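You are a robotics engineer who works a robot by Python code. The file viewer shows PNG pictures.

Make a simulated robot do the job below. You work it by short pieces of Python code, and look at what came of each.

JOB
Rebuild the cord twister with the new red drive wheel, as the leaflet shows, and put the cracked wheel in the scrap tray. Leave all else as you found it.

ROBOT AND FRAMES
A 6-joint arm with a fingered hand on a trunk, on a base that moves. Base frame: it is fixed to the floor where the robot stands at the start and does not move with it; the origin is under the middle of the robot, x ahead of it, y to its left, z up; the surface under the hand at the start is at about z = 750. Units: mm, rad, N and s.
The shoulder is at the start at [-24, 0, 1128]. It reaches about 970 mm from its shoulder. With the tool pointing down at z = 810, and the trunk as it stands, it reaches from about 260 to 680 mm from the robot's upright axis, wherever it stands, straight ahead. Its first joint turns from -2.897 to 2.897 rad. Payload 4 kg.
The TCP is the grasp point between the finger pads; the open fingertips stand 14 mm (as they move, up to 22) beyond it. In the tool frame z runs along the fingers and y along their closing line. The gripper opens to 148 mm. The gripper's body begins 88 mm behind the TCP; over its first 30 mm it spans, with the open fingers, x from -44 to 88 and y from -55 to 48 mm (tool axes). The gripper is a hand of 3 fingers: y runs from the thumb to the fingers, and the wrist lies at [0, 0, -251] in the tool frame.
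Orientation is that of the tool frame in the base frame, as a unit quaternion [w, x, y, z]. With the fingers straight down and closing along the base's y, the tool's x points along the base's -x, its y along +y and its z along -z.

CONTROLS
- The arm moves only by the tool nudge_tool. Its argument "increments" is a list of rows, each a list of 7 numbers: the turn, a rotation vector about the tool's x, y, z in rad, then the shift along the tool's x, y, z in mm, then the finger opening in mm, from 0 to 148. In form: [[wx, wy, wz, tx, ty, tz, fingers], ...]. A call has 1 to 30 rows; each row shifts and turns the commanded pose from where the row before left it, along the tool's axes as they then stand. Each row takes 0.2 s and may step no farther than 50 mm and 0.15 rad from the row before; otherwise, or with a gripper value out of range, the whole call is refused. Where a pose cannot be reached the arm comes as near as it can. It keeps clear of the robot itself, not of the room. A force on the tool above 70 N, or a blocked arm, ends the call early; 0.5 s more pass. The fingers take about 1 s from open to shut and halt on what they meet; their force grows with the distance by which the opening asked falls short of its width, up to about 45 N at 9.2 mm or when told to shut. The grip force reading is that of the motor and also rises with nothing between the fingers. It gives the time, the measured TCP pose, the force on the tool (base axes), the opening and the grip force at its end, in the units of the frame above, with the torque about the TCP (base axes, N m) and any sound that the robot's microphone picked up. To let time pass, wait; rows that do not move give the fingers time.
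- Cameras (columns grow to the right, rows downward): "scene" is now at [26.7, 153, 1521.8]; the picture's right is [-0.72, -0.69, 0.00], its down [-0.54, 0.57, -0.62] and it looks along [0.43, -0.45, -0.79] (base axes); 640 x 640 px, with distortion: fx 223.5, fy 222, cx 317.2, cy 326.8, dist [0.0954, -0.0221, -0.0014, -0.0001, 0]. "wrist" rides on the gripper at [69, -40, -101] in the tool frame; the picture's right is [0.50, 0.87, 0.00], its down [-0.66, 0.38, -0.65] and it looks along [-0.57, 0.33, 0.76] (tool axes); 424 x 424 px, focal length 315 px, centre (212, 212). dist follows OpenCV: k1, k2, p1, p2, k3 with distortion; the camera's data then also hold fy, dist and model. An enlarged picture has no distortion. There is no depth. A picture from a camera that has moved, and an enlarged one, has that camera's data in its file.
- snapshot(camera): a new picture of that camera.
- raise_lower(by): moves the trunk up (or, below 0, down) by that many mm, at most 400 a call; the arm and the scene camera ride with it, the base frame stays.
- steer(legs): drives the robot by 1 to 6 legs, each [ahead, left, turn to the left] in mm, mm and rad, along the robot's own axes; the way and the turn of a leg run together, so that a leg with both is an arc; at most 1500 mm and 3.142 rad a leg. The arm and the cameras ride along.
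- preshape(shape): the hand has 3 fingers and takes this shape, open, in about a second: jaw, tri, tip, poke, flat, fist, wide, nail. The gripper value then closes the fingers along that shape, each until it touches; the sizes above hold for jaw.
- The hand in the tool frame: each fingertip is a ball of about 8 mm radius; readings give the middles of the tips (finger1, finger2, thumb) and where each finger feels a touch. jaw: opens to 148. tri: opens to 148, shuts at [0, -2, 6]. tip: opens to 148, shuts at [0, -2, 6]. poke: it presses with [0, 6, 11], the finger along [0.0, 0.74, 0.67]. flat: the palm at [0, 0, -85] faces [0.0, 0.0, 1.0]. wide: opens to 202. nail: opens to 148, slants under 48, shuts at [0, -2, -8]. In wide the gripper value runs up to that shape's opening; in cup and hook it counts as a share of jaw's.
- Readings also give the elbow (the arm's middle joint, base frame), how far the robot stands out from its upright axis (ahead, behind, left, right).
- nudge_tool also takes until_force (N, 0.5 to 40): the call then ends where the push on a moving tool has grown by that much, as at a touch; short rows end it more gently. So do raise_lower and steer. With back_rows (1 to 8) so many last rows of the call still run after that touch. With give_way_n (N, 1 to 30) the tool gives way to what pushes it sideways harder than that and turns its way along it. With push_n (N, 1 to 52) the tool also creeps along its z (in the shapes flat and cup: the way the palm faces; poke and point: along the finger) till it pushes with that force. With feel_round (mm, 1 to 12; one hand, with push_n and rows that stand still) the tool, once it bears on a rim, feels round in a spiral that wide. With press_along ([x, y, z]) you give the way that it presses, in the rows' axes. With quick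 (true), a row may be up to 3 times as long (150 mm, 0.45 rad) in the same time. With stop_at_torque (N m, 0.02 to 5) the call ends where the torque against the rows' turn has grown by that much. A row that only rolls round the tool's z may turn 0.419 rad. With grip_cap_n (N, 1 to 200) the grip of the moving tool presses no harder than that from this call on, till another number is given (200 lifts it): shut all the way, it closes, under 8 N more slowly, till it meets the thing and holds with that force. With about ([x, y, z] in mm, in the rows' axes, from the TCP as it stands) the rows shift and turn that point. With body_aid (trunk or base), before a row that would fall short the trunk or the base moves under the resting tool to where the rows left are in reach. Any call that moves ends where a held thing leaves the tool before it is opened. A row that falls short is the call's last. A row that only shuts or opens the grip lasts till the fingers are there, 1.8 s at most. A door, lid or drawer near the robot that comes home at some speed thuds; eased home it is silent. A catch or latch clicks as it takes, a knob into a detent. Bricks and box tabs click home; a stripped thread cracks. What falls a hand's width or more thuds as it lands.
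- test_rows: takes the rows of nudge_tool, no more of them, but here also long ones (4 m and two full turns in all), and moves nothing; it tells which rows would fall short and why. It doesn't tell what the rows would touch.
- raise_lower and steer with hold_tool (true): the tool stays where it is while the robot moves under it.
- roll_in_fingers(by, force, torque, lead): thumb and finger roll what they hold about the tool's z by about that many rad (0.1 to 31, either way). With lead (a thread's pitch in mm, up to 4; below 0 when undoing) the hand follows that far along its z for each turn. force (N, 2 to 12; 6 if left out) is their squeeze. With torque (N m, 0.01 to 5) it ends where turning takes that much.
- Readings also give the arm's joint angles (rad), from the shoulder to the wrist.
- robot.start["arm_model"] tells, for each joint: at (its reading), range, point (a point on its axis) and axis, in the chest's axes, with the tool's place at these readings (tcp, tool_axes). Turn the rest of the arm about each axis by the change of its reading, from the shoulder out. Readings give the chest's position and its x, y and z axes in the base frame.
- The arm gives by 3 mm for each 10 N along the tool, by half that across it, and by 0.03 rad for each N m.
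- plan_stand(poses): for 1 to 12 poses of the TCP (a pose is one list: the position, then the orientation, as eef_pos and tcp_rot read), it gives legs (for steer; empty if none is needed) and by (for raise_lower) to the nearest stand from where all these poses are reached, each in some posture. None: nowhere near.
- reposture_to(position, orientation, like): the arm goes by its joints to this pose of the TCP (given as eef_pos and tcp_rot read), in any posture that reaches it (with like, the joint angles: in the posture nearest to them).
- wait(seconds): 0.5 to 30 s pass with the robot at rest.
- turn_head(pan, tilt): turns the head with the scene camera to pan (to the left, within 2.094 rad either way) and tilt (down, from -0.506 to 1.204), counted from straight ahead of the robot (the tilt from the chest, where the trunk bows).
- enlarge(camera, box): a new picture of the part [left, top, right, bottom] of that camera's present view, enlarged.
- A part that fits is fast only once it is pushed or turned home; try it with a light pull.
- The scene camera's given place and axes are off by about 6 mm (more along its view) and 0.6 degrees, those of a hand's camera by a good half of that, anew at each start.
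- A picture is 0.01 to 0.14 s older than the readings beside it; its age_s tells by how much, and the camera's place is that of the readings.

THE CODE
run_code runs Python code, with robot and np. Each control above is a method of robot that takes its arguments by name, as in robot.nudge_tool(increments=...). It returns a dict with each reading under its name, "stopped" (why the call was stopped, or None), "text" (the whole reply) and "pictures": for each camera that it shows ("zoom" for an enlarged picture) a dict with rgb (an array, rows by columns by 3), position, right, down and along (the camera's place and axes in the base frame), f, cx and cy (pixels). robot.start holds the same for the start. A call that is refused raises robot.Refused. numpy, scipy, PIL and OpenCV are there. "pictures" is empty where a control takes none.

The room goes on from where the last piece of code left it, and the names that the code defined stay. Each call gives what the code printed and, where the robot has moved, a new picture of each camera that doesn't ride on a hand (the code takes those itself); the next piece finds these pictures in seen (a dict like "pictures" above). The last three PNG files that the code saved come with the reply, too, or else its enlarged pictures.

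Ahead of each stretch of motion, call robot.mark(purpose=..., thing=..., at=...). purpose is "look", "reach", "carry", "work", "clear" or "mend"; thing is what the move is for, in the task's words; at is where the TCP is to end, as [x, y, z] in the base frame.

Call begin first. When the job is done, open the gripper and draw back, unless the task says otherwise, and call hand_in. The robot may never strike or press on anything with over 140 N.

Request:
begin()

```text
The code runs in /workdir/runs/start0.
t: 0.0
eef_pos: [164.6, -388.7, 979.4]
tcp_rot: [0.0, 0.0, 1.0, 0.0]
wrist_force: [0.1, 0.8, 0.8]
torque: [0.05, 0.02, 0.0]
opening: 148.0
gripper_force: 0.1
shape: jaw
fingertips: [[71.4, 41.0, 5.0], [-71.2, 40.4, 6.1], [-0.1, -81.6, 6.7]]
joint angles: [1.15, 0.321, 0.0, 2.035, 0.176, 0.74, -2.848]
elbow: [80.0, -141.6, 1460.4]
trunk travel left (down, up): [-277.0, 39.0]
robot x, y, heading: [2.3, -4.5, 0.001]
stands out: [260.0, 276.0, 352.0, 479.0]
chest position: [-53.4, -0.1, 1132.6]
chest axes: [[0.9916, 0.0, -0.1295], [0.0, 1.0, 0.0], [0.1295, 0.0, 0.9916]]
head pan, tilt: [-0.806, 0.904]
at 0 s; pictures: scene
```

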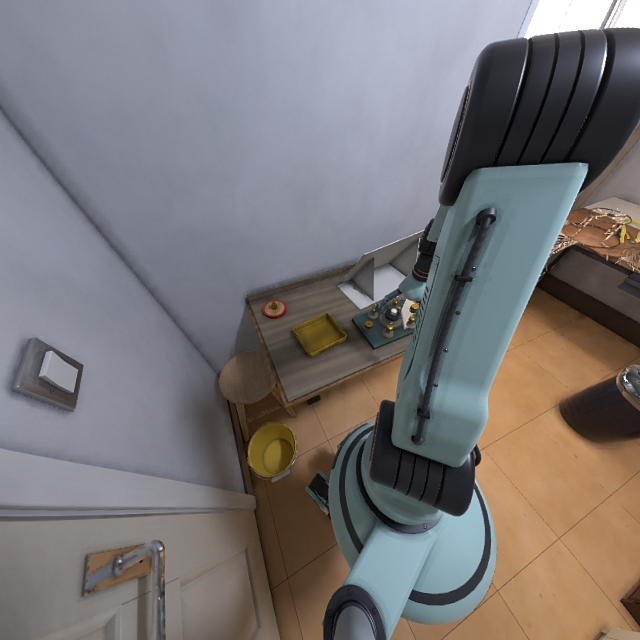

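```python
print(robot.start.keys())
print(robot.start['arm_model'])
from PIL import Image
def save(p,name):
    Image.fromarray(np.asarray(p['rgb']).astype(np.uint8)).save(name)
r=robot.snapshot(camera='wrist'); print(r['pictures'].keys())
w0=r['pictures']['wrist']; save(w0,'w0.png')
print({k:v for k,v in w0.items() if k!='rgb'})
r=robot.enlarge(camera='scene',box=[240,220,450,430]); z0=r['pictures']['zoom']; save(z0,'z0.png')
print({k:v for k,v in z0.items() if k!='rgb'}, z0['rgb'].shape)
r=robot.enlarge(camera='scene',box=[330,245,440,355]); z1=r['pictures']['zoom']; save(z1,'z1.png')
```

```text
dict_keys(['stopped', 'text', 't', 'eef_pos', 'tcp_rot', 'wrist_force', 'torque', 'opening', 'gripper_force', 'shape', 'fingertips', 'joint angles', 'elbow', 'trunk travel left (down, up)', 'robot x, y, heading', 'stands out', 'chest position', 'chest axes', 'head pan, tilt', 'pictures', 'arm_model'])
{'at': [1.14982, 0.32079, 0.0, 2.03558, 0.17645, 0.73967, -2.84838], 'range': [[-2.86234, 2.86234], [-1.46608, 2.05949], [0.0, 0.0], [0.03491, 2.56563], [-2.86234, 2.86234], [-2.00713, 2.00713], [-3.00197, 3.00197]], 'point': [[30.0, 0.0, -167.5], [30.0, 0.0, 0.0], [44.5, -32.3, 106.6], [93.0, -140.7, 343.3], [135.9, -236.6, 292.0], [203.8, -388.2, 125.8], [212.9, -388.2, 56.3]], 'axis': [[0.0, 0.0, -1.0], [0.9127, 0.4087, 0.0], [0.0, 0.0, 0.0], [0.9127, 0.4087, 0.0], [0.2889, -0.6453, -0.7072], [0.9492, 0.2891, 0.124], [0.1296, 0.0, -0.9916]], 'slides': [False, False, False, False, False, False, False], 'tcp': [236.3, -388.2, -122.8], 'tool_axes': [[-0.9916, 0.0, -0.1296], [0.0, 1.0, 0.0], [0.1296, 0.0, -0.9916]]}
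dict_keys(['wrist'])
{'position': array([  97.4, -428.2, 1080.4]), 'right': array([-4.996e-01,  8.662e-01,  6.000e-04]), 'down': array([0.6562, 0.3781, 0.653 ]), 'along': array([ 0.5654,  0.3266, -0.7574]), 'f': 314.9, 'cx': 212.0, 'cy': 212.0, 'age_s': 0.088}
{'position': array([  26.7,  153. , 1521.8]), 'right': array([-0.7216, -0.6923,  0.    ]), 'down': array([-0.5441,  0.5671, -0.6183]), 'along': array([ 0.428 , -0.4461, -0.786 ]), 'f': 690.5, 'cx': 238.5, 'cy': 324.6, 'age_s': 0.105} (640, 640, 3)
at 0 s; pictures: w0.png, z0.png, z1.png
```

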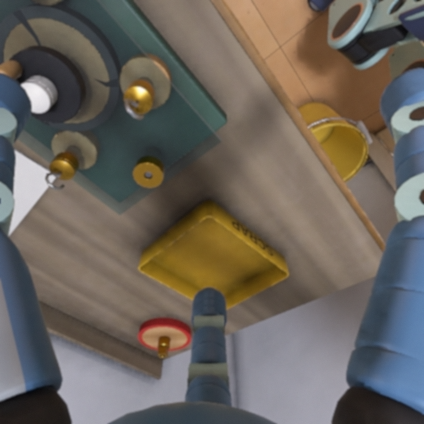

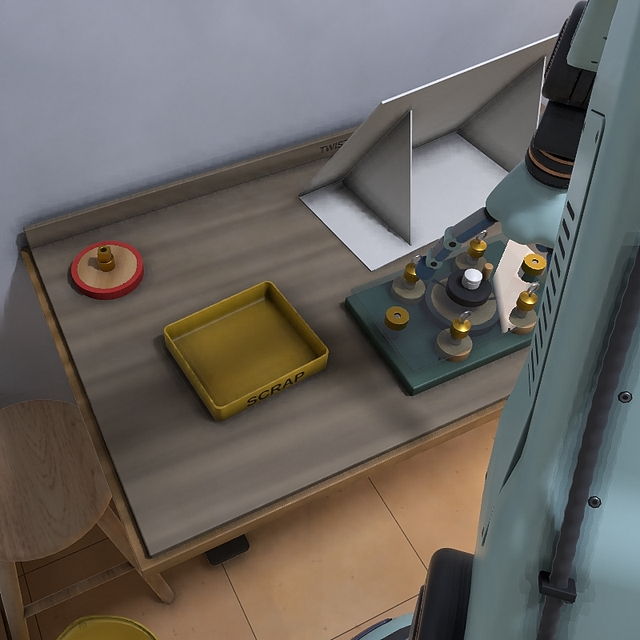

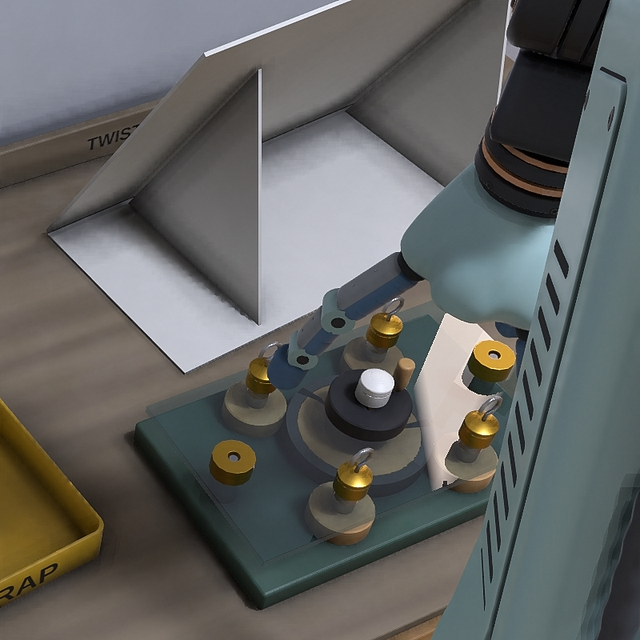

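```python
import cv2
def ray(p,u,v):
    if 'dist' in p and p.get('dist') is not None:
        K=np.array([[p['f'],0,p['cx']],[0,p.get('fy',p['f']),p['cy']],[0,0,1.]])
        x,y=cv2.undistortPointsIter(np.array([[[u,v]]],float),K,np.array(p['dist'],float),None,None,(3,100,1e-9))[0,0]
    else:
        x=(u-p['cx'])/p['f'];y=(v-p['cy'])/p.get('fy',p['f'])
    d=np.array(p['along'])+x*np.array(p['right'])+y*np.array(p['down'])
    return np.array(p['position'],float),d/np.linalg.norm(d)
def onz(p,u,v,z):
    o,d=ray(p,u,v); return o+d*(z-o[2])/d[2]
def proj(p,X):
    d=np.array(X,float)-np.array(p['position']); z=d@p['along']
    x=d@p['right']/z; y=d@p['down']/z
    if p.get('dist') is not None:
        k1,k2,p1,p2,k3=p['dist']; r2=x*x+y*y; g=1+k1*r2+k2*r2*r2+k3*r2**3
        x,y=x*g+2*p1*x*y+p2*(r2+2*x*x), y*g+p1*(r2+2*y*y)+2*p2*x*y
    return np.array([p['cx']+p['f']*x,p['cy']+p.get('fy',p['f'])*y])
def tri(obs):
    A=np.zeros((3,3));b=np.zeros(3)
    for p,u,v in obs:
        o,d=ray(p,u,v);M=np.eye(3)-np.outer(d,d);A+=M;b+=M@o
    X=np.linalg.solve(A,b)
    return X,[np.round(proj(p,X)-[u,v],1) for p,u,v in obs]
np.set_printoptions(precision=1,suppress=True)
for n,(u,v) in dict(tbl_fl=(148,557),tbl_bl=(28,246),tbl_fr=(505,398),red=(106,275),tray_a=(220,420),tray_b=(326,366),leaf_bl=(301,196),leaf_fl=(371,270),leaf_br=(456,131),base_fl=(408,394),base_bl=(346,308)).items():
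    print(n,onz(z0,u,v,750))
print(tri([(z1,375,381),(w0,37,93)]))
print(tri([(z1,232,457),(w0,148,174)]))
print(tri([(z0,104,250),(w0,163,354)]))
s0=robot.start['pictures']['scene']; print({k:v for k,v in s0.items() if k!='rgb'})
r=robot.enlarge(camera='scene',box=[480,100,640,330]); save(r['pictures']['zoom'],'a.png')
r=robot.enlarge(camera='scene',box=[250,285,298,333]); zr=r['pictures']['zoom']; save(r['pictures']['zoom'],'b.png')
r=robot.enlarge(camera='wrist',box=[0,0,212,212]); save(r['pictures']['zoom'],'c.png')
```

```text
tbl_fl [290.2  25.3 750. ]
tbl_bl [ 792.3 -170.1  750. ]
tbl_fr [ 109.8 -438.7  750. ]
red [ 656.9 -215.4  750. ]
tray_a [ 356.3 -156.3  750. ]
tray_b [ 311.7 -315.7  750. ]
leaf_bl [ 560.5 -553.8  750. ]
leaf_fl [ 374.9 -500.1  750. ]
leaf_br [ 471.7 -884.   750. ]
base_fl [ 205.2 -355.7  750. ]
base_bl [ 355.7 -415.   750. ]
(array([ 227.6, -493.4,  858. ]), [array([-0.7, -1.8]), array([ 1.5, -1.5])])
(array([ 271.2, -395.7,  827.6]), [array([-1.8, -4.3]), array([ 2.3, -2.6])])
(array([ 648. , -215.9,  809.1]), [array([0. , 0.3]), array([-0.1,  0.1])])
{'position': array([  26.7,  153. , 1521.8]), 'right': array([-0.7, -0.7,  0. ]), 'down': array([-0.5,  0.6, -0.6]), 'along': array([ 0.4, -0.4, -0.8]), 'f': 223.5, 'cx': 317.2, 'cy': 326.8, 'fy': 222.0, 'dist': array([ 0.1, -0. , -0. , -0. ,  0. ]), 'model': 'radial', 'age_s': 0.105}
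at 0 s; pictures: a.png, b.png, c.png
```

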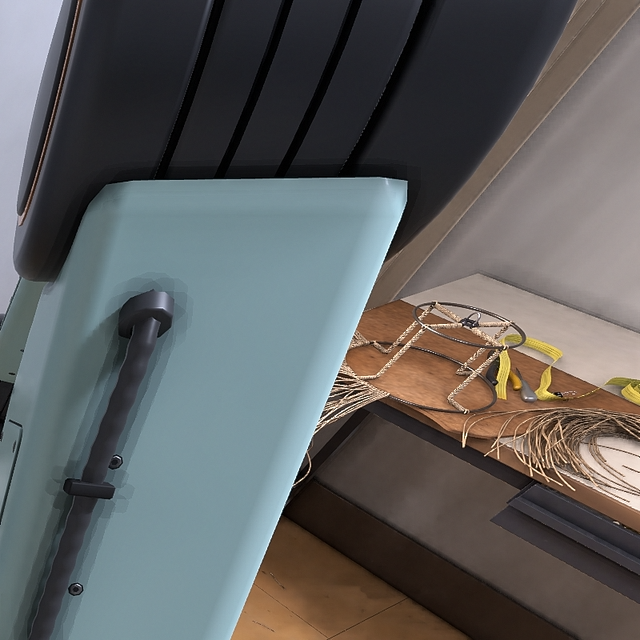

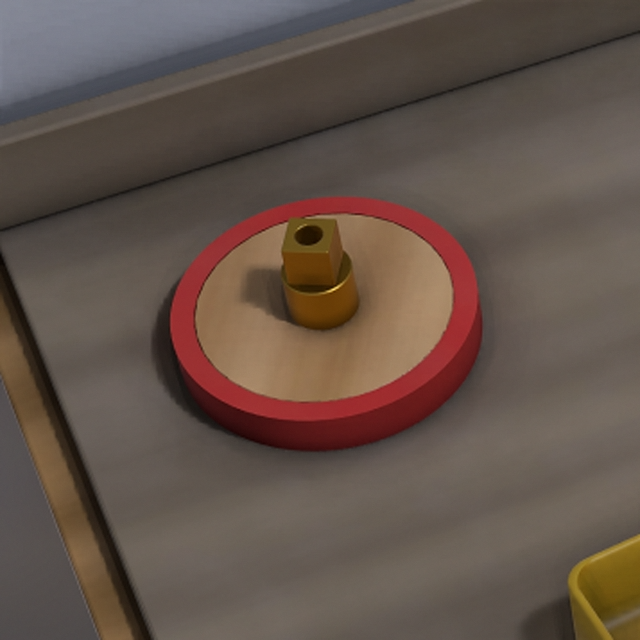

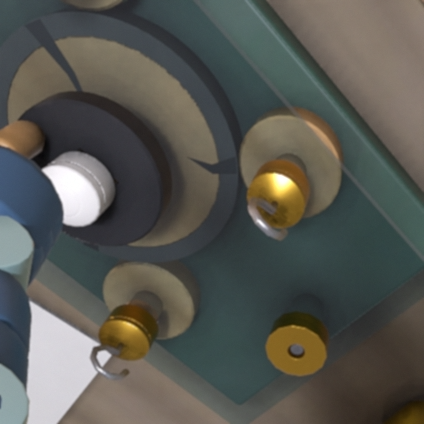

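```python
np.set_printoptions(precision=3,suppress=True)
A=onz(z1,48,232,750);B=onz(z1,186,373,750);print(A,B)
Cb=onz(z1,260,323,750);print('rib foot front',Cb,'rib foot back',onz(z1,132,203,750),'rib2 back',onz(z1,347,110,750))
# rib top above Cb
def above(p,u,v,xy):
    o,d=ray(p,u,v); t=((np.array(xy[:2])-o[:2])@d[:2])/(d[:2]@d[:2]); return o+t*d
print('rib top',above(z1,260,70,Cb))
e=(B-A)/np.linalg.norm(B-A); n=np.array([-e[1],e[0],0])
o,d=ray(z1,205,52); t=((A-o)@n)/(d@n); print('top corner',o+t*d)
r=robot.enlarge(camera='scene',box=[365,290,420,345]); z2=r['pictures']['zoom']; save(z2,'a.png')
r=robot.enlarge(camera='scene',box=[340,220,440,320]); z3=r['pictures']['zoom']; save(z3,'b.png')
r=robot.enlarge(camera='scene',box=[200,200,640,640]); z4=r['pictures']['zoom']; save(z4,'c.png')
```

```text
[ 562.331 -550.963  750.   ] [ 372.617 -499.737  750.   ]
rib foot front [ 362.405 -587.251  750.   ] rib foot back [ 533.203 -632.755  750.   ] rib2 back [ 468.812 -883.476  750.   ]
rib top [ 403.047 -565.978  984.186]
top corner [ 416.781 -511.662 1018.411]
at 0 s; pictures: a.png, b.png, c.png
```

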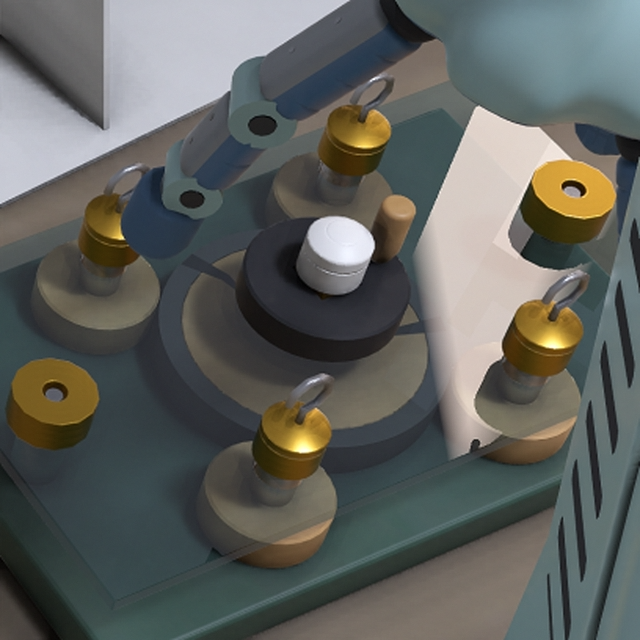

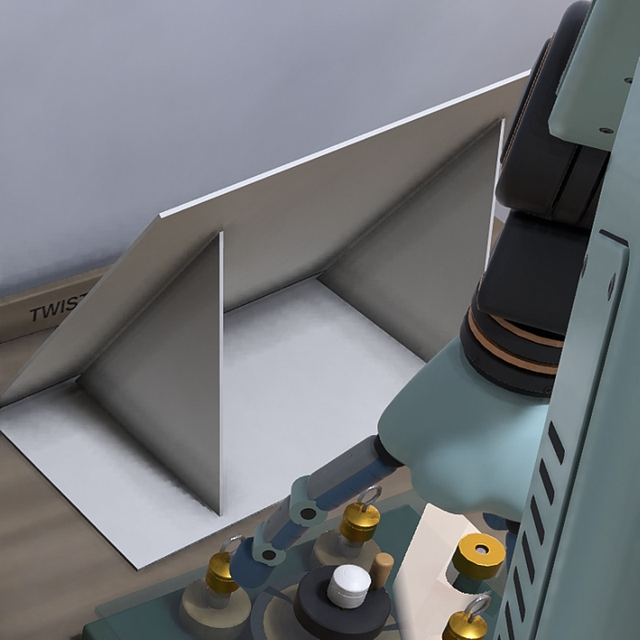

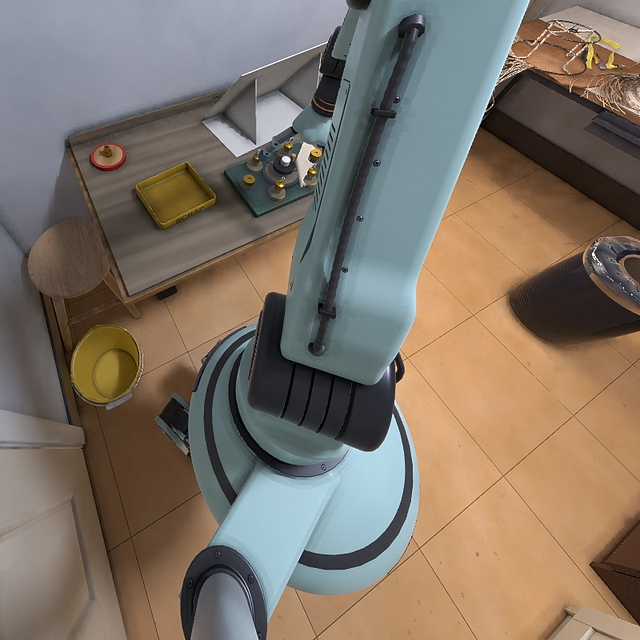

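```python
r=robot.enlarge(camera='scene',box=[230,350,400,520]); z5=r['pictures']['zoom']; save(z5,'a.png')
r=robot.enlarge(camera='scene',box=[300,440,520,640]); z6=r['pictures']['zoom']; save(z6,'b.png')
print('bin',onz(s0,565,415,0),onz(s0,600,440,0))
print('back edge',onz(z0,28,246,750),onz(z0,300,168,750),onz(z1,0,185,750))
from scipy.spatial.transform import Rotation as Rot
def quat(R):
    q=Rot.from_matrix(R).as_quat(); return [q[3],q[0],q[1],q[2]]
def qR(q): return Rot.from_quat([q[1],q[2],q[3],q[0]]).as_matrix()
def down(yang):
    # tool straight down, tool y at base angle yang
    y=np.array([np.cos(yang),np.sin(yang),0]);z=np.array([0,0,-1.]);return np.c_[np.cross(y,z),y,z]
P=[[648,-216,790]+quat(down(0)),[228,-493,800]+quat(down(0)),[228,-493,950]+quat(down(0)),[648,-216,900]+quat(down(0))]
print(robot.plan_stand(poses=P))
```

```text
bin [ -743.132 -1267.904     0.   ] [ -909.857 -1236.027     0.   ]
back edge [ 792.35  -170.126  750.   ] [ 608.893 -607.565  750.   ] [ 635.562 -569.12   750.   ]
{'stopped': None, 'text': 'legs: [[75.0, -150.0, 0.0]]\nby: 0.0', 'legs': [[75.0, -150.0, 0.0]], 'by': 0.0, 'pictures': {}}
at 0 s; pictures: scene, a.png, b.png
```

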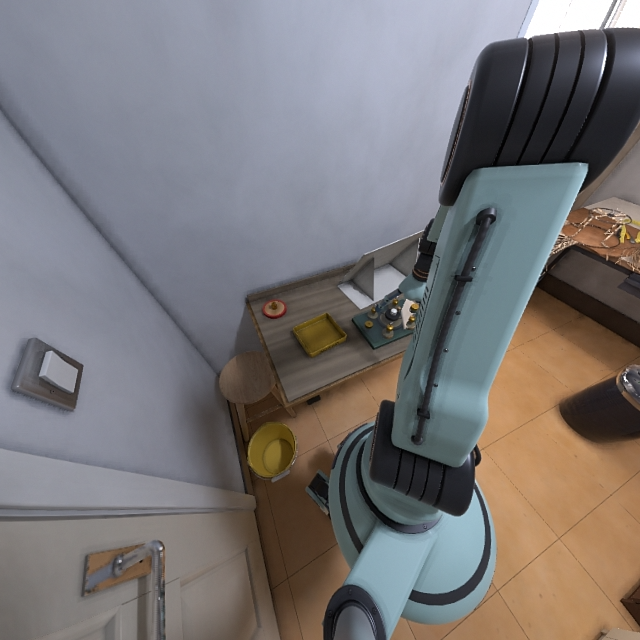

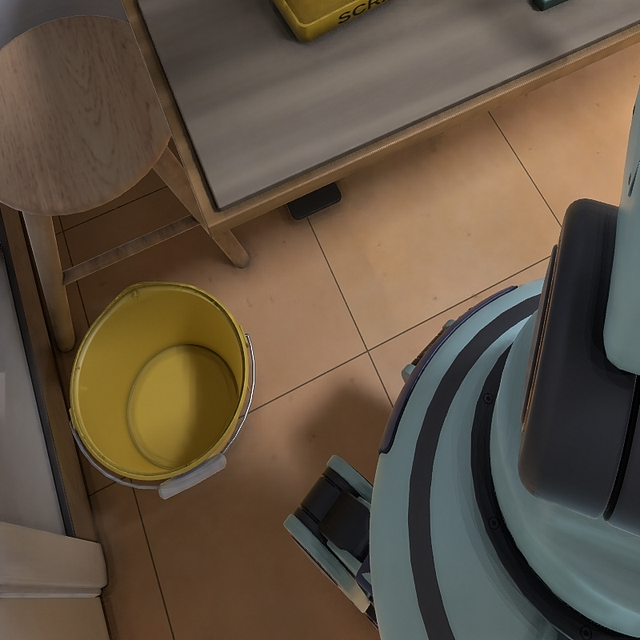

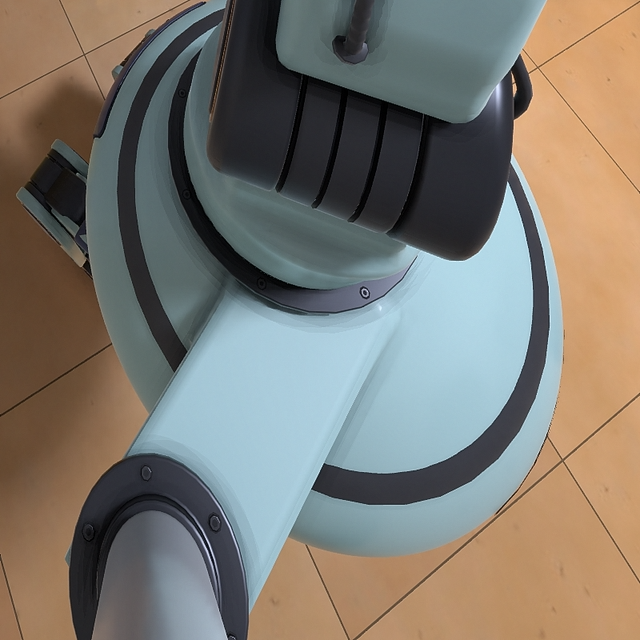

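```python
def fitc(P):
    P=np.array(P)[:,:2];A=np.c_[2*P,np.ones(len(P))];s=np.linalg.lstsq(A,(P**2).sum(1),rcond=None)[0];r=np.sqrt(s[2]+s[0]**2+s[1]**2)
    return s[:2],r,np.std(np.linalg.norm(P-s[:2],axis=1)-r)
pts=[(z6,87,200),(z6,100,110),(z6,140,42),(z6,200,3),(z6,100,320),(z6,140,400),(z6,300,542),(z6,380,556),(z6,480,527),(z6,545,440),(z6,563,340),(z6,550,235),(z6,515,162)]
for z in (600,700,750,800,850,900):
    P=[onz(p,u,v,z) for p,u,v in pts]; print(z,fitc(P),P[2],P[3])
print('wheel',onz(z5,285,522,100),onz(z5,333,458,100),onz(z5,365,612,100))
print('pedal/foot',onz(z5,295,220,20),onz(z5,340,195,20))
print('edge',onz(z5,213,228,745),onz(z5,640,35,745))
print('pole',onz(z6,150,560,1000),onz(z6,150,560,950))
```

```text
600 (array([-153.675,  -63.983]), np.float64(242.28018051590715), np.float64(3.4211805121516625)) [ 88.926 -67.594 600.   ] [  63.013 -155.574  600.   ]
700 (array([-134.107,  -40.444]), np.float64(215.99680228680037), np.float64(3.050039211202257)) [ 82.175 -43.664 700.   ] [  59.073 -122.099  700.   ]
750 (array([-124.323,  -28.675]), np.float64(202.85511317224694), np.float64(2.864468560727547)) [ 78.8   -31.698 750.   ] [  57.104 -105.361  750.   ]
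800 (array([-114.539,  -16.905]), np.float64(189.71342405769335), np.float64(2.6788979102528416)) [ 75.425 -19.733 800.   ] [ 55.134 -88.624 800.   ]
850 (array([-104.756,   -5.136]), np.float64(176.57173494314014), np.float64(2.493327259778147)) [ 72.05   -7.767 850.   ] [ 53.164 -71.886 850.   ]
900 (array([-94.972,   6.634]), np.float64(163.43004582858663), np.float64(2.307756609303425)) [ 68.674   4.198 900.   ] [ 51.195 -55.149 900.   ]
wheel [122.464 137.814 100.   ] [126.512  38.5   100.   ] [-20.733 132.951 100.   ]
pedal/foot [ 426.16  -179.812   20.   ] [ 399.736 -267.109   20.   ]
edge [281.692  37.273 745.   ] [ 109.564 -406.687  745.   ]
pole [ -89.33   205.088 1000.   ] [-100.448  210.08   950.   ]
at 0 s; pictures: none, as the robot has not moved
```

```python
robot.mark(purpose="reach",thing="cord twister",at=[-158,-522,979])
r=robot.steer(legs=[[47,-119,-0.785]]); print(r['text'])
r=robot.turn_head(pan=-0.15,tilt=0.9); print(r['text'])
last=r
```

```text
t: 2.5
eef_pos: [-158.5, -517.0, 979.2]
tcp_rot: [0.0, 0.38, 0.925, -0.001]
wrist_force: [-0.4, 0.2, 0.1]
torque: [0.0, -0.01, -0.01]
opening: 148.0
gripper_force: 0.0
shape: jaw
fingertips: [[71.4, 41.0, 5.0], [-71.2, 40.4, 6.1], [-0.1, -81.6, 6.7]]
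joint angles: [1.15, 0.321, 0.0, 2.035, 0.176, 0.74, -2.848]
elbow: [-44.7, -282.6, 1460.6]
trunk travel left (down, up): [-277.0, 39.0]
robot x, y, heading: [-3.3, -123.7, -0.778]
stands out: [260.0, 276.0, 352.0, 479.0]
chest position: [-40.4, -87.2, 1131.5]
chest axes: [[0.7048, -0.6975, -0.1294], [0.7034, 0.7108, -0.0002], [0.0922, -0.0909, 0.9916]]
head pan, tilt: [-0.806, 0.904]
t: 4.0
eef_pos: [-158.9, -517.4, 979.1]
tcp_rot: [0.0, 0.38, 0.925, -0.001]
wrist_force: [0.9, -0.4, -0.3]
torque: [0.04, -0.03, 0.01]
opening: 148.0
gripper_force: 0.1
shape: jaw
fingertips: [[71.4, 41.0, 5.0], [-71.2, 40.4, 6.1], [-0.1, -81.6, 6.7]]
joint angles: [1.15, 0.321, 0.0, 2.035, 0.176, 0.74, -2.848]
elbow: [-43.1, -282.2, 1461.2]
trunk travel left (down, up): [-277.0, 39.0]
robot x, y, heading: [-3.4, -123.9, -0.778]
stands out: [260.0, 276.0, 345.0, 479.0]
chest position: [-40.6, -87.6, 1131.5]
chest axes: [[0.7046, -0.6977, -0.1295], [0.7037, 0.7105, 0.0], [0.092, -0.0911, 0.9916]]
head pan, tilt: [-0.152, 0.902]
at 4 s; pictures: scene
```

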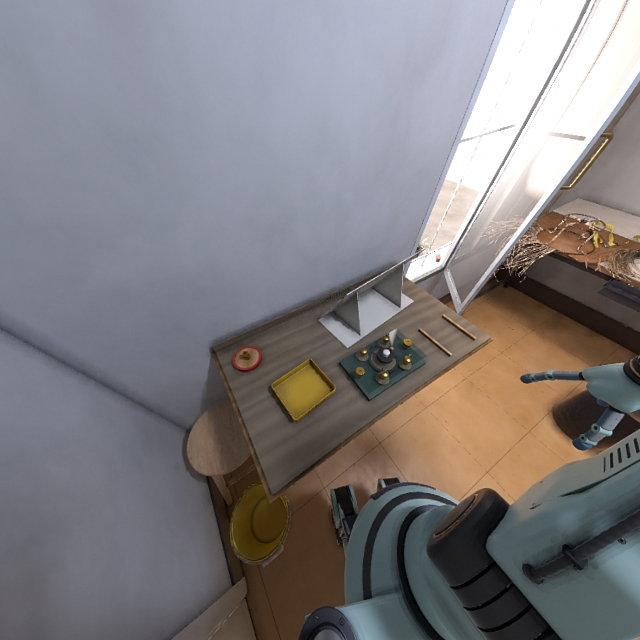

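```python
s1=seen['scene']; print({k:v for k,v in s1.items() if k!='rgb'})
def zoom(box,cam='scene',name=None):
    p=robot.enlarge(camera=cam,box=[int(b) for b in box])['pictures']['zoom']
    if name: save(p,name)
    return p
y1=zoom([310,230,500,420],name='a.png')
y2=zoom([335,315,430,410],name='b.png')
y3=zoom([405,290,495,380],name='c.png')
```

```text
{'position': array([ 171.9,  -19.7, 1522. ]), 'right': array([-0.803, -0.596,  0.   ]), 'down': array([-0.468,  0.63 , -0.62 ]), 'along': array([ 0.37 , -0.498, -0.784]), 'f': 223.5, 'cx': 317.2, 'cy': 326.8, 'fy': 222.0, 'dist': array([ 0.095, -0.022, -0.001, -0.   ,  0.   ]), 'model': 'radial', 'age_s': 0.101}
at 4 s; pictures: a.png, b.png, c.png
```

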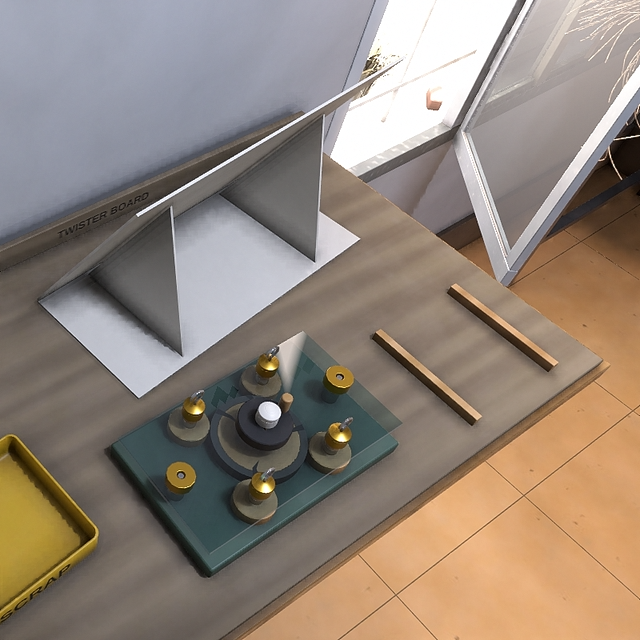

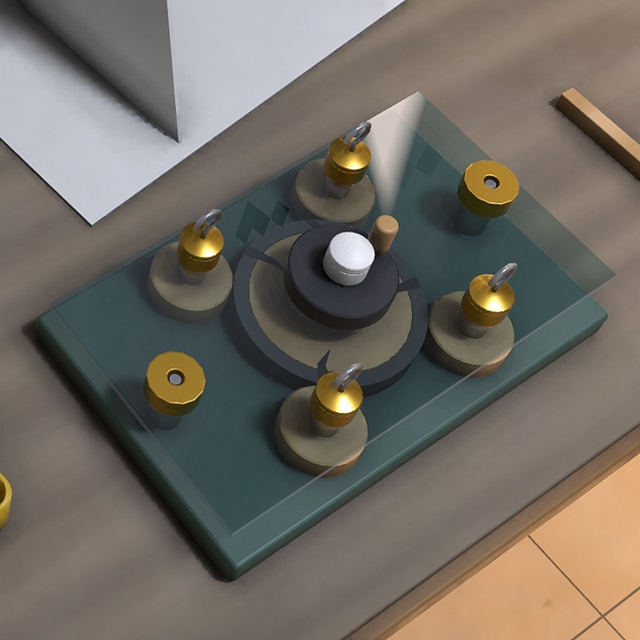

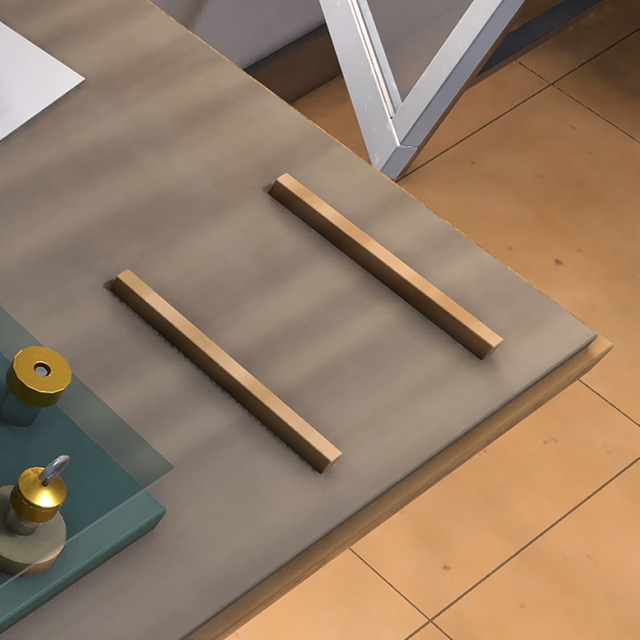

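```python
np.set_printoptions(precision=1,suppress=True)
y4=zoom([367,338,407,378],name='a.png')
y5=zoom([227,340,267,380],name='b.png')
y6=zoom([262,350,342,430],name='c.png')
print('nutL',tri([(z2,56,390),(y2,175,377)]))
print('nutR',tri([(z2,574,188),(y2,491,181)]))
print('cap',tri([(z2,339,238),(y2,351,249)]))
print('handle',tri([(z2,399,204),(y2,387,222)]))
print('leaf top L',tri([(z1,205,52),(y1,139,212)]))
print('leaf A',tri([(z1,48,232),(y1,38,300)]))
print('leaf B',tri([(z1,186,373),(y1,138,397)]))
print('cover FL',tri([(z2,114,605),(y2,232,531)]))
for n,(p,u,v,z) in dict(leaf_fr=(y1,360,239,750),leaf_tr=(y1,403,58,1018),tbl_fr=(y3,596,337,750),tbl_br=(y1,300,125,750),r1a=(y3,122,273,762),r1b=(y3,335,457,762),r2a=(y3,280,178,762),r2b=(y3,497,343,762),sash=(y3,392,180,850)).items(): print(n,onz(p,u,v,z))
```

```text
nutL (array([ 267. , -392.5,  830.3]), [array([-2.3,  0.5]), array([ 1.4, -0.3])])
nutR (array([ 186.7, -603.2,  828.5]), [array([-1.5,  0.7]), array([ 0.9, -0.4])])
cap (array([ 227.6, -497.7,  854. ]), [array([-0.8,  0.5]), array([ 0.4, -0.2])])
handle (array([ 219.2, -519.1,  860.8]), [array([-1.2,  0.6]), array([ 0.7, -0.3])])
leaf top L (array([ 407.9, -497.8, 1029.4]), [array([ 1.1, -0. ]), array([-0.8,  0.1])])
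leaf A (array([ 549.2, -532.9,  769.5]), [array([-0.6,  0.2]), array([ 0.4, -0.1])])
leaf B (array([ 367.1, -486.8,  764.2]), [array([-1.6,  0.3]), array([ 1. , -0.2])])
cover FL (array([ 206.5, -348.4,  808.2]), [array([-1.2,  0.4]), array([ 0.7, -0.2])])
leaf_fr [ 259.4 -910.1  750. ]
leaf_tr [ 302.6 -916.  1018. ]
tbl_fr [ -65.2 -885.5  750. ]
tbl_br [  438.4 -1102.4   750. ]
r1a [ 177.4 -753.3  762. ]
r1b [  35.5 -698.8  762. ]
r2a [ 125.8 -886.   762. ]
r2b [ -16.4 -833.1  762. ]
sash [  80.7 -821.4  850. ]
at 4 s; pictures: a.png, b.png, c.png
```

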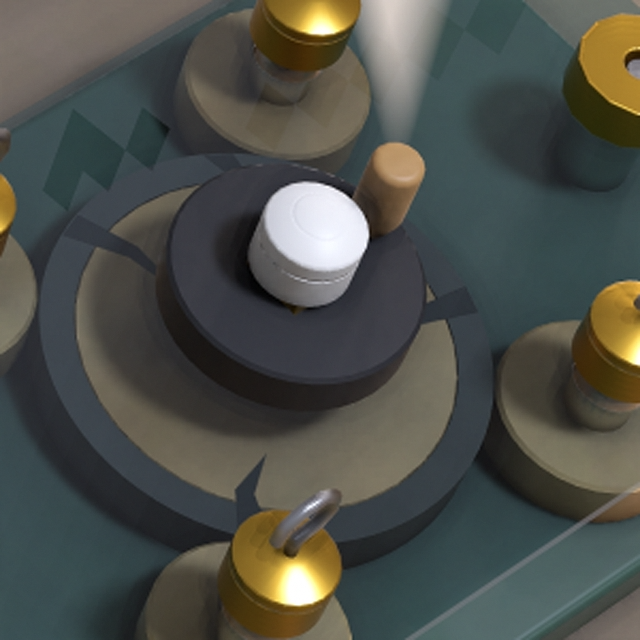

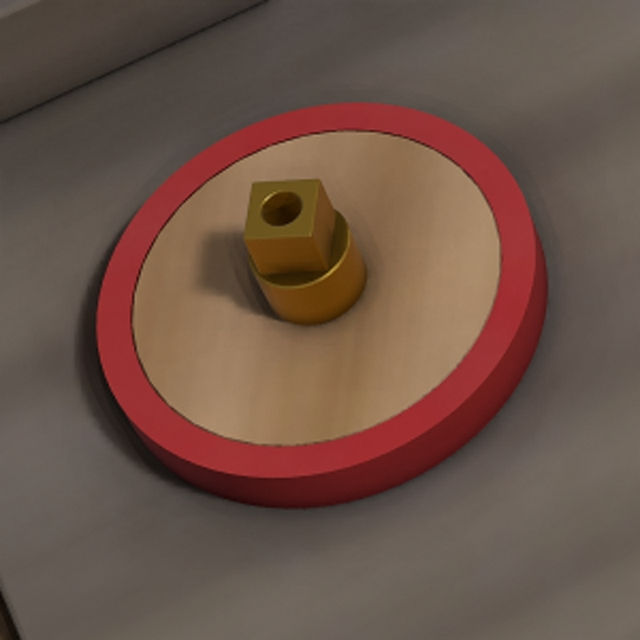

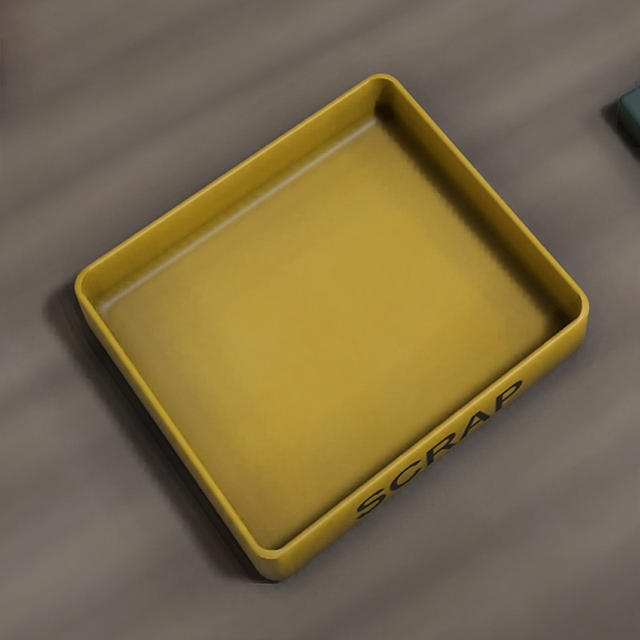

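```python
from scipy.spatial.transform import Slerp
from scipy.interpolate import PchipInterpolator
ain=np.array([0.933,-0.360,0]); bl=np.array([0.360,0.933,0]); O=np.array([290,25,0.])
o,d=ray(y1,460,135); t=((O+ain*575-o)@ain)/(d@ain); H=o+t*d; print('hinge',H,'sash corner',onz(y3,392,180,H[2]))
def pose(r=None):
    r=r or last; return np.array(r['eef_pos'],float),qR(r['tcp_rot'])
def rows_from(Ps,Rs,Gs,P0,R0):
    rows=[];p,R=P0,R0
    for P,Rn,g in zip(Ps,Rs,Gs):
        w=Rot.from_matrix(R.T@Rn).as_rotvec(); t=R.T@(P-p)
        rows.append([float(x) for x in (*w,*t,g)]); p,R=P,Rn
    return rows
def rz(a): return Rot.from_rotvec([0,0,a]).as_matrix()
def show(r):
    print({k:r[k] for k in ('t','stopped','eef_pos','tcp_rot','wrist_force','torque','opening','gripper_force','joint angles') if k in r})
    known=('t:','eef_pos','tcp_rot','wrist_force','torque:','opening','gripper_force','joint angles','elbow','trunk travel','robot x','stands out','chest','head pan','shape')
    for l in r['text'].split('\n'):
        if not l.startswith(known): print('  ',l)
CAMP=np.array([69,-40,-101.])
def campose(P,R):
    return dict(position=P+R@CAMP,right=R@np.array([.5,.866,0]),down=R@np.array([-.656,.378,-.653]),along=R@np.array([-.5654,.3266,.7574]),f=314.9,cx=212,cy=212)
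P0,R0=pose()
yaw0=np.arctan2(R0[1,1],R0[0,1]); print('yaw0',np.degrees(yaw0))
yaw1=np.radians(-15-120)
tiltax=np.array([-0.26,-0.965,0]); tiltax/=np.linalg.norm(tiltax)
def Rlook(s): return Rot.from_rotvec(tiltax*np.radians(33)*s).as_matrix()@down(yaw0+(yaw1-yaw0)*s)
R1=Rlook(1); print('z',R1[:,2]*100)
P1=np.array([425,-715,1295.])-R1@CAMP; print(P1)
c=campose(P1,R1)
for X in ([555,-540,755],[410,-503,1025],[445,-950,755],[300,-913,1025]): print(proj(c,X))
for f in ([71,41,14],[-71,41,14],[0,-82,14]): X=P1+R1@np.array(f); print('tip',X,'a',(X-O)@ain)
N=28; u=np.arange(1,N+1)/N
def ease(u,k=0.15):
    # trapezoid speed profile
    u=np.asarray(u,float); v=1/(1-k)
    return np.where(u<k,v*u*u/(2*k),np.where(u>1-k,1-v*(1-u)**2/(2*k),v*(u-k/2)))
s=ease(u)
Ps=[np.array([*(P0[:2]+(P1[:2]-P0[:2])*k),P0[2]+(P1[2]-P0[2])*np.sin(min(k/0.75,1)*np.pi/2)]) for k in s]
rows=rows_from(Ps,[Rlook(k) for k in s],[148]*N,P0,R0)
print(np.abs(np.linalg.norm(np.array(rows)[:,:3],axis=1)).max()*100,np.linalg.norm(np.array(rows)[:,3:6],axis=1).max())
print(robot.test_rows(increments=rows)['text'])
```

```text
hinge [  238.9 -1704.8   449.1] sash corner [   26.3 -1299.6   449.1]
yaw0 45.33318284752552
z [ 52.6 -14.2 -83.9]
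[ 413.5 -712.2 1166.9]
[ 89.9 120.4]
[-16.8 248.8]
[344.9 120.3]
[465.9 248.5]
tip [ 435.6 -791.6 1177.5] a 429.8599047823764
tip [ 354.4 -696.4 1110.5] a 319.7776235604121
tip [ 472.4 -654.4 1177.4] a 414.81107492422103
13.443684620889258 29.95839917932785
every row is in reach
fingertips at the last pose, as now bent (base frame): [[431.0, -791.0, 1185.0], [350.0, -695.0, 1118.0], [468.0, -654.0, 1186.0]]
at 4 s; pictures: scene
```

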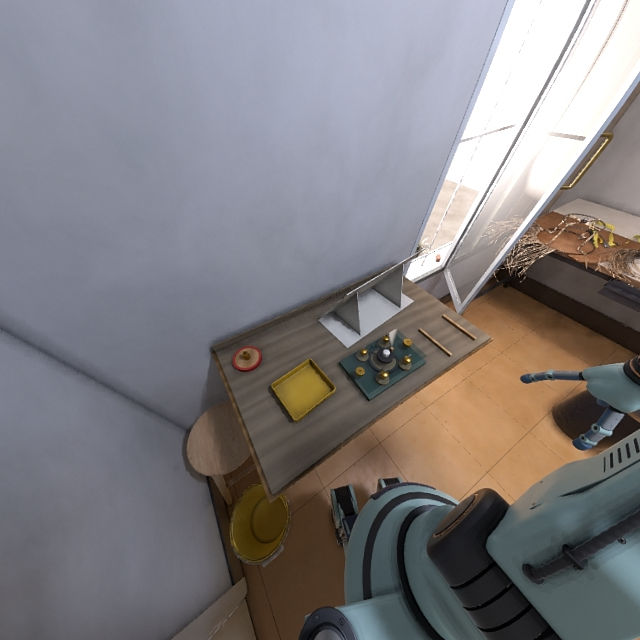

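```python
P1=np.array([458,-722,1305.])-R1@CAMP
Ps=[np.array([*(P0[:2]+(P1[:2]-P0[:2])*k),P0[2]+(P1[2]-P0[2])*np.sin(min(k/0.75,1)*np.pi/2)]) for k in s]
rows=rows_from(Ps,[Rlook(k) for k in s],[148]*N,P0,R0)
t=robot.test_rows(increments=rows)['text']; print(t)
if t.startswith('every row'):
    robot.mark(purpose="look",thing="leaflet",at=[float(x) for x in P1])
    last=robot.nudge_tool(increments=rows); show(last); print(last['pictures'].keys())
    w1=robot.snapshot(camera='wrist')['pictures']['wrist']; save(w1,'a.png')
```

```text
every row is in reach
fingertips at the last pose, as now bent (base frame): [[464.0, -798.0, 1195.0], [383.0, -702.0, 1128.0], [501.0, -661.0, 1196.0]]
{'t': 9.9, 'stopped': None, 'eef_pos': [447.0, -719.1, 1177.7], 'tcp_rot': [-0.038, 0.886, -0.368, 0.28], 'wrist_force': [0.2, -0.5, 0.6], 'torque': [0.04, -0.03, -0.01], 'opening': 148.0, 'gripper_force': 0.1, 'joint angles': [0.281, 0.817, 0.0, 0.529, 0.454, 1.271, 1.258]}
   fingertips: [[71.4, 41.0, 5.0], [-71.2, 40.4, 6.1], [-0.1, -81.6, 6.7]]
   joints allow a turn about the tool's z of: [1.745, -4.189]
dict_keys([])
at 10 s; pictures: scene, a.png
```

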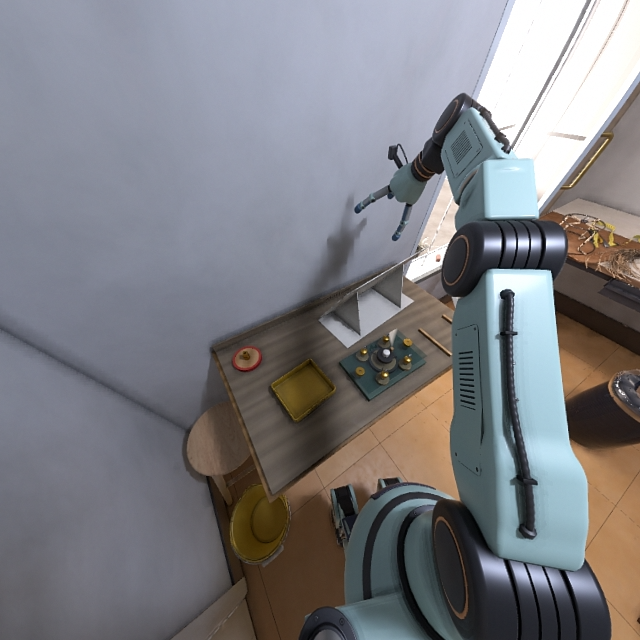

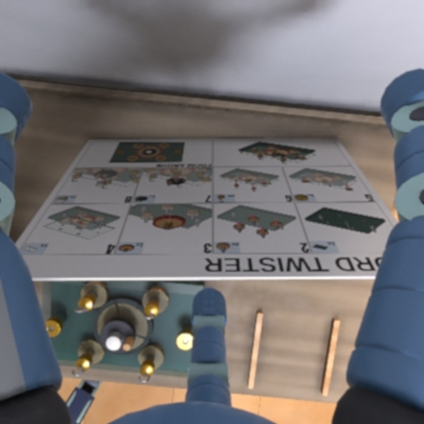

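```python
tiles=[]
for y in (130,185,215):
    for x in range(10,345,55):
        tiles.append(zoom([x,y,x+70,y+70],'wrist'))
print(len(tiles),tiles[0]['rgb'].shape,{k:v for k,v in tiles[0].items() if k!='rgb'})
# plane from corner rays
q_bl=(88,139);q_br=(337,137);q_tl=(-6,279)
BL=onz(w1,88,139,757);BR=onz(w1,337,137,757);print(BL,BR,np.linalg.norm(BL-BR))
ex=(BL-BR)/np.linalg.norm(BL-BR)
hor=np.array([-ex[1],ex[0],0]); 
if hor@ain>0: hor=-hor
# slope from the left edge
o,d=ray(w1,16,246); t=((BL-o)@ex)/(d@ex); X=o+t*d; up=(X-BL)/np.linalg.norm(X-BL); print(X,np.degrees(np.arcsin(up[2])))
def rect(tiles,org,ex,ey,W,Hh,sc):
    xs,ys=np.meshgrid(np.arange(int(W*sc))/sc,np.arange(int(Hh*sc))/sc)
    X=org+xs[...,None]*ex+ys[...,None]*ey
    acc=np.zeros(xs.shape+(3,));ws=np.zeros(xs.shape)
    for p in tiles:
        d=X-p['position']; z=d@p['along']; u=p['cx']+p['f']*(d@p['right'])/z; v=p['cy']+p['f']*(d@p['down'])/z
        h,w=p['rgb'].shape[:2]
        wt=np.clip(np.minimum(np.minimum(u,w-1-u),np.minimum(v,h-1-v)),0,40)
        im=cv2.remap(np.asarray(p['rgb']),u.astype(np.float32),v.astype(np.float32),cv2.INTER_CUBIC)
        acc+=im*wt[...,None];ws+=wt
    return (acc/np.maximum(ws,1e-6)[...,None]).astype(np.uint8)
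L=rect(tiles,BR+up*320,ex,-up,np.linalg.norm(BL-BR),325,4)
Image.fromarray(L).save('leaf.png'); print(L.shape)
```

```text
21 (424, 424, 3) {'position': array([ 456.2, -722.2, 1306.5]), 'right': array([-0.3, -1. , -0. ]), 'down': array([-1. ,  0.3,  0.1]), 'along': array([-0.1,  0. , -1. ]), 'f': 1907.6, 'cx': 1223.5, 'cy': 496.7, 'age_s': 0.096}
[ 558.7 -528.7  757. ] [ 451.5 -939.7  757. ] 424.8101743757001
[ 430.7 -495.3  975.7] 58.831348343249864
(1300, 1699, 3)
at 10 s; pictures: leaf.png
```

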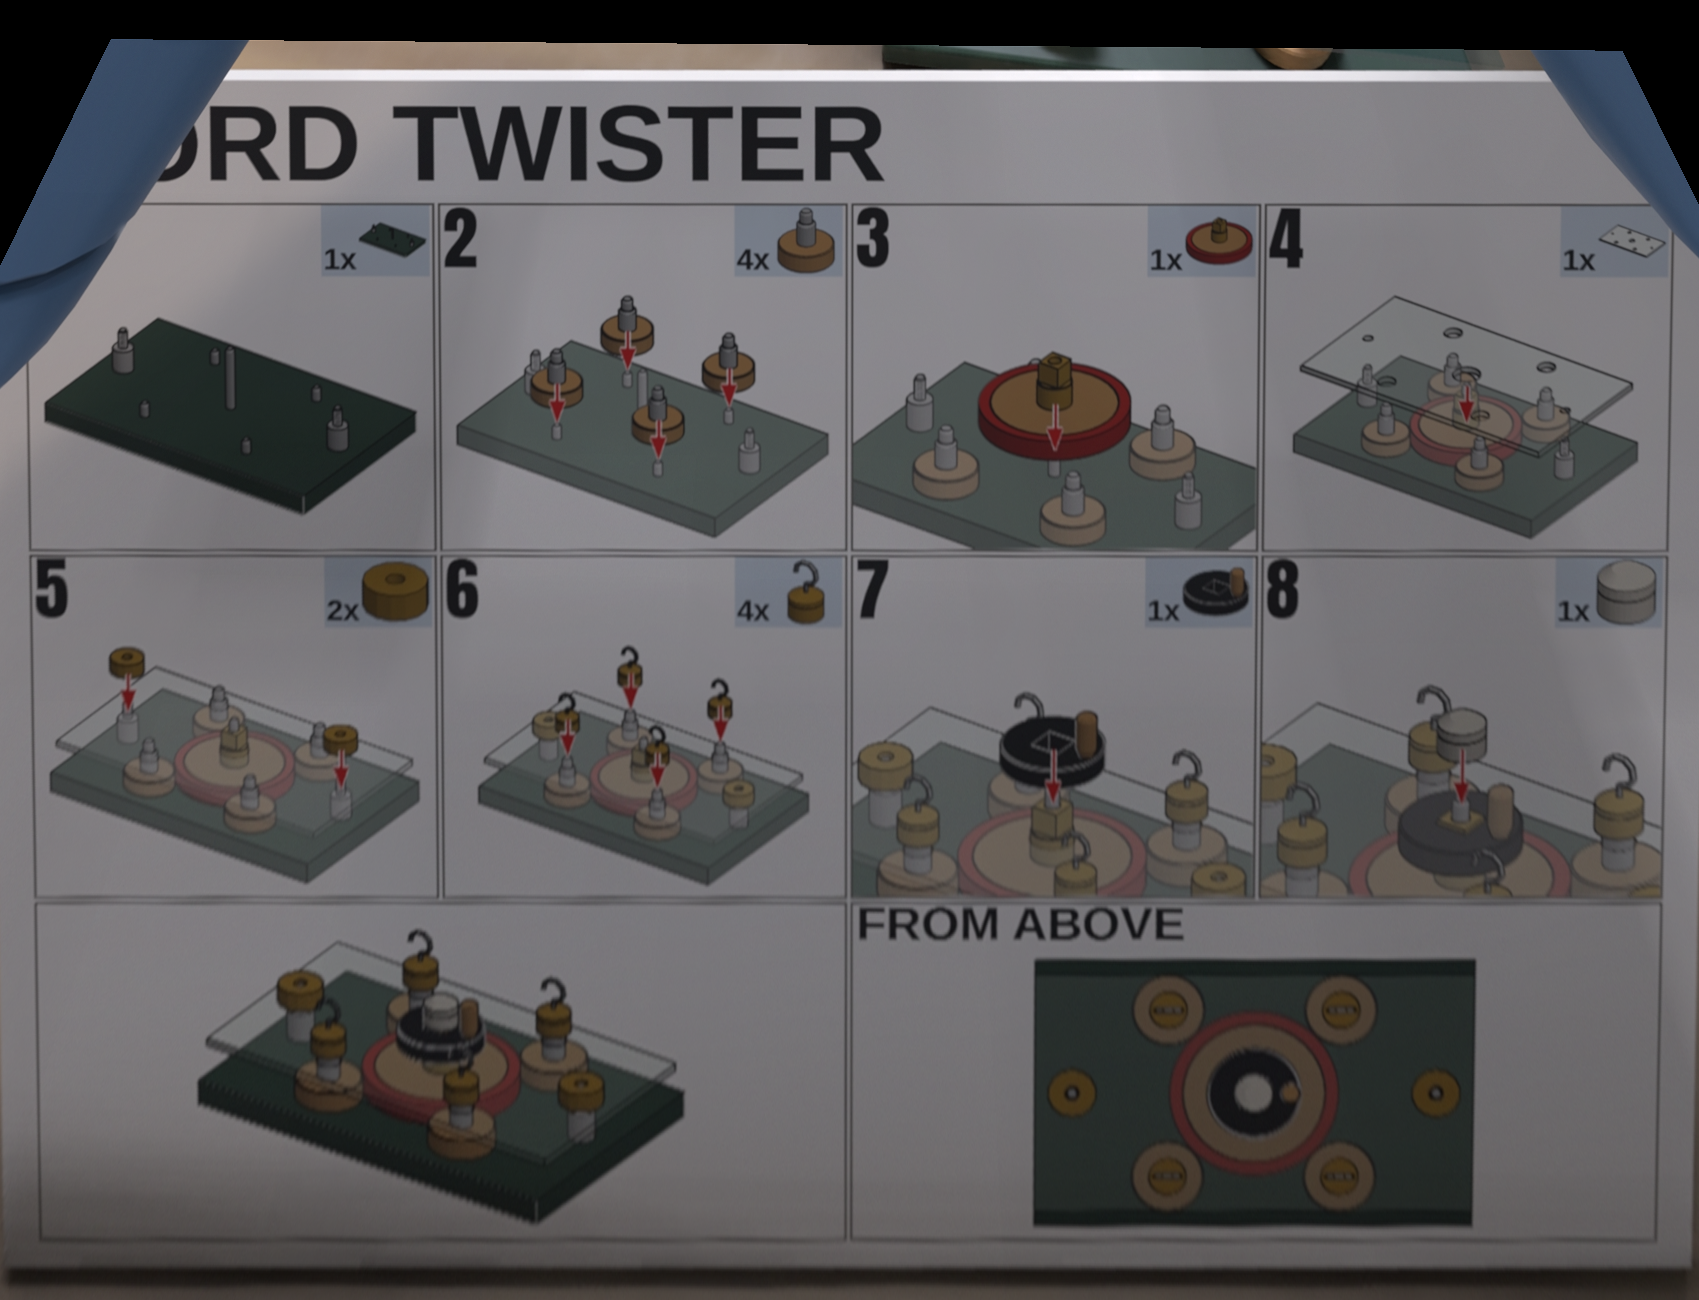

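```python
def br(im,g=1.8): return np.clip(im.astype(float)*g,0,255).astype(np.uint8)
Image.fromarray(br(cv2.resize(L[200:900,20:860],None,fx=2,fy=2,interpolation=cv2.INTER_CUBIC),1.6)).save('a.png')
Image.fromarray(br(cv2.resize(L[200:900,845:1680],None,fx=2,fy=2,interpolation=cv2.INTER_CUBIC),1.7)).save('b.png')
tw=[]
for y in (270,320):
    for x in (30,85,140):
        tw.append(zoom([x,y,x+70,y+70],'wrist'))
tr=[zoom([x,y,x+70,y+70],'wrist') for x in (230,290) for y in (290,340)]
def mosaic(tiles,p0,box,sc):
    xs,ys=np.meshgrid(box[0]+np.arange(int((box[2]-box[0])*sc))/sc,box[1]+np.arange(int((box[3]-box[1])*sc))/sc)
    d=p0['along']+((xs-p0['cx'])/p0['f'])[...,None]*p0['right']+((ys-p0['cy'])/p0['f'])[...,None]*p0['down']
    acc=np.zeros(xs.shape+(3,));ws=np.zeros(xs.shape)
    for p in tiles:
        z=d@p['along']; u=p['cx']+p['f']*(d@p['right'])/z; v=p['cy']+p['f']*(d@p['down'])/z
        h,w=p['rgb'].shape[:2]
        wt=np.clip(np.minimum(np.minimum(u,w-1-u),np.minimum(v,h-1-v)),0,40)
        im=cv2.remap(np.asarray(p['rgb']),u.astype(np.float32),v.astype(np.float32),cv2.INTER_CUBIC)
        acc+=im*wt[...,None];ws+=wt
    return dict(rgb=(acc/np.maximum(ws,1e-6)[...,None]).astype(np.uint8),position=p0['position'],right=p0['right'],down=p0['down'],along=p0['along'],f=p0['f']*sc,cx=(p0['cx']-box[0])*sc,cy=(p0['cy']-box[1])*sc)
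m1=mosaic(tw,w1,[30,272,210,390],7); save(m1,'c.png')
```

```text
at 10 s; pictures: a.png, b.png, c.png
```

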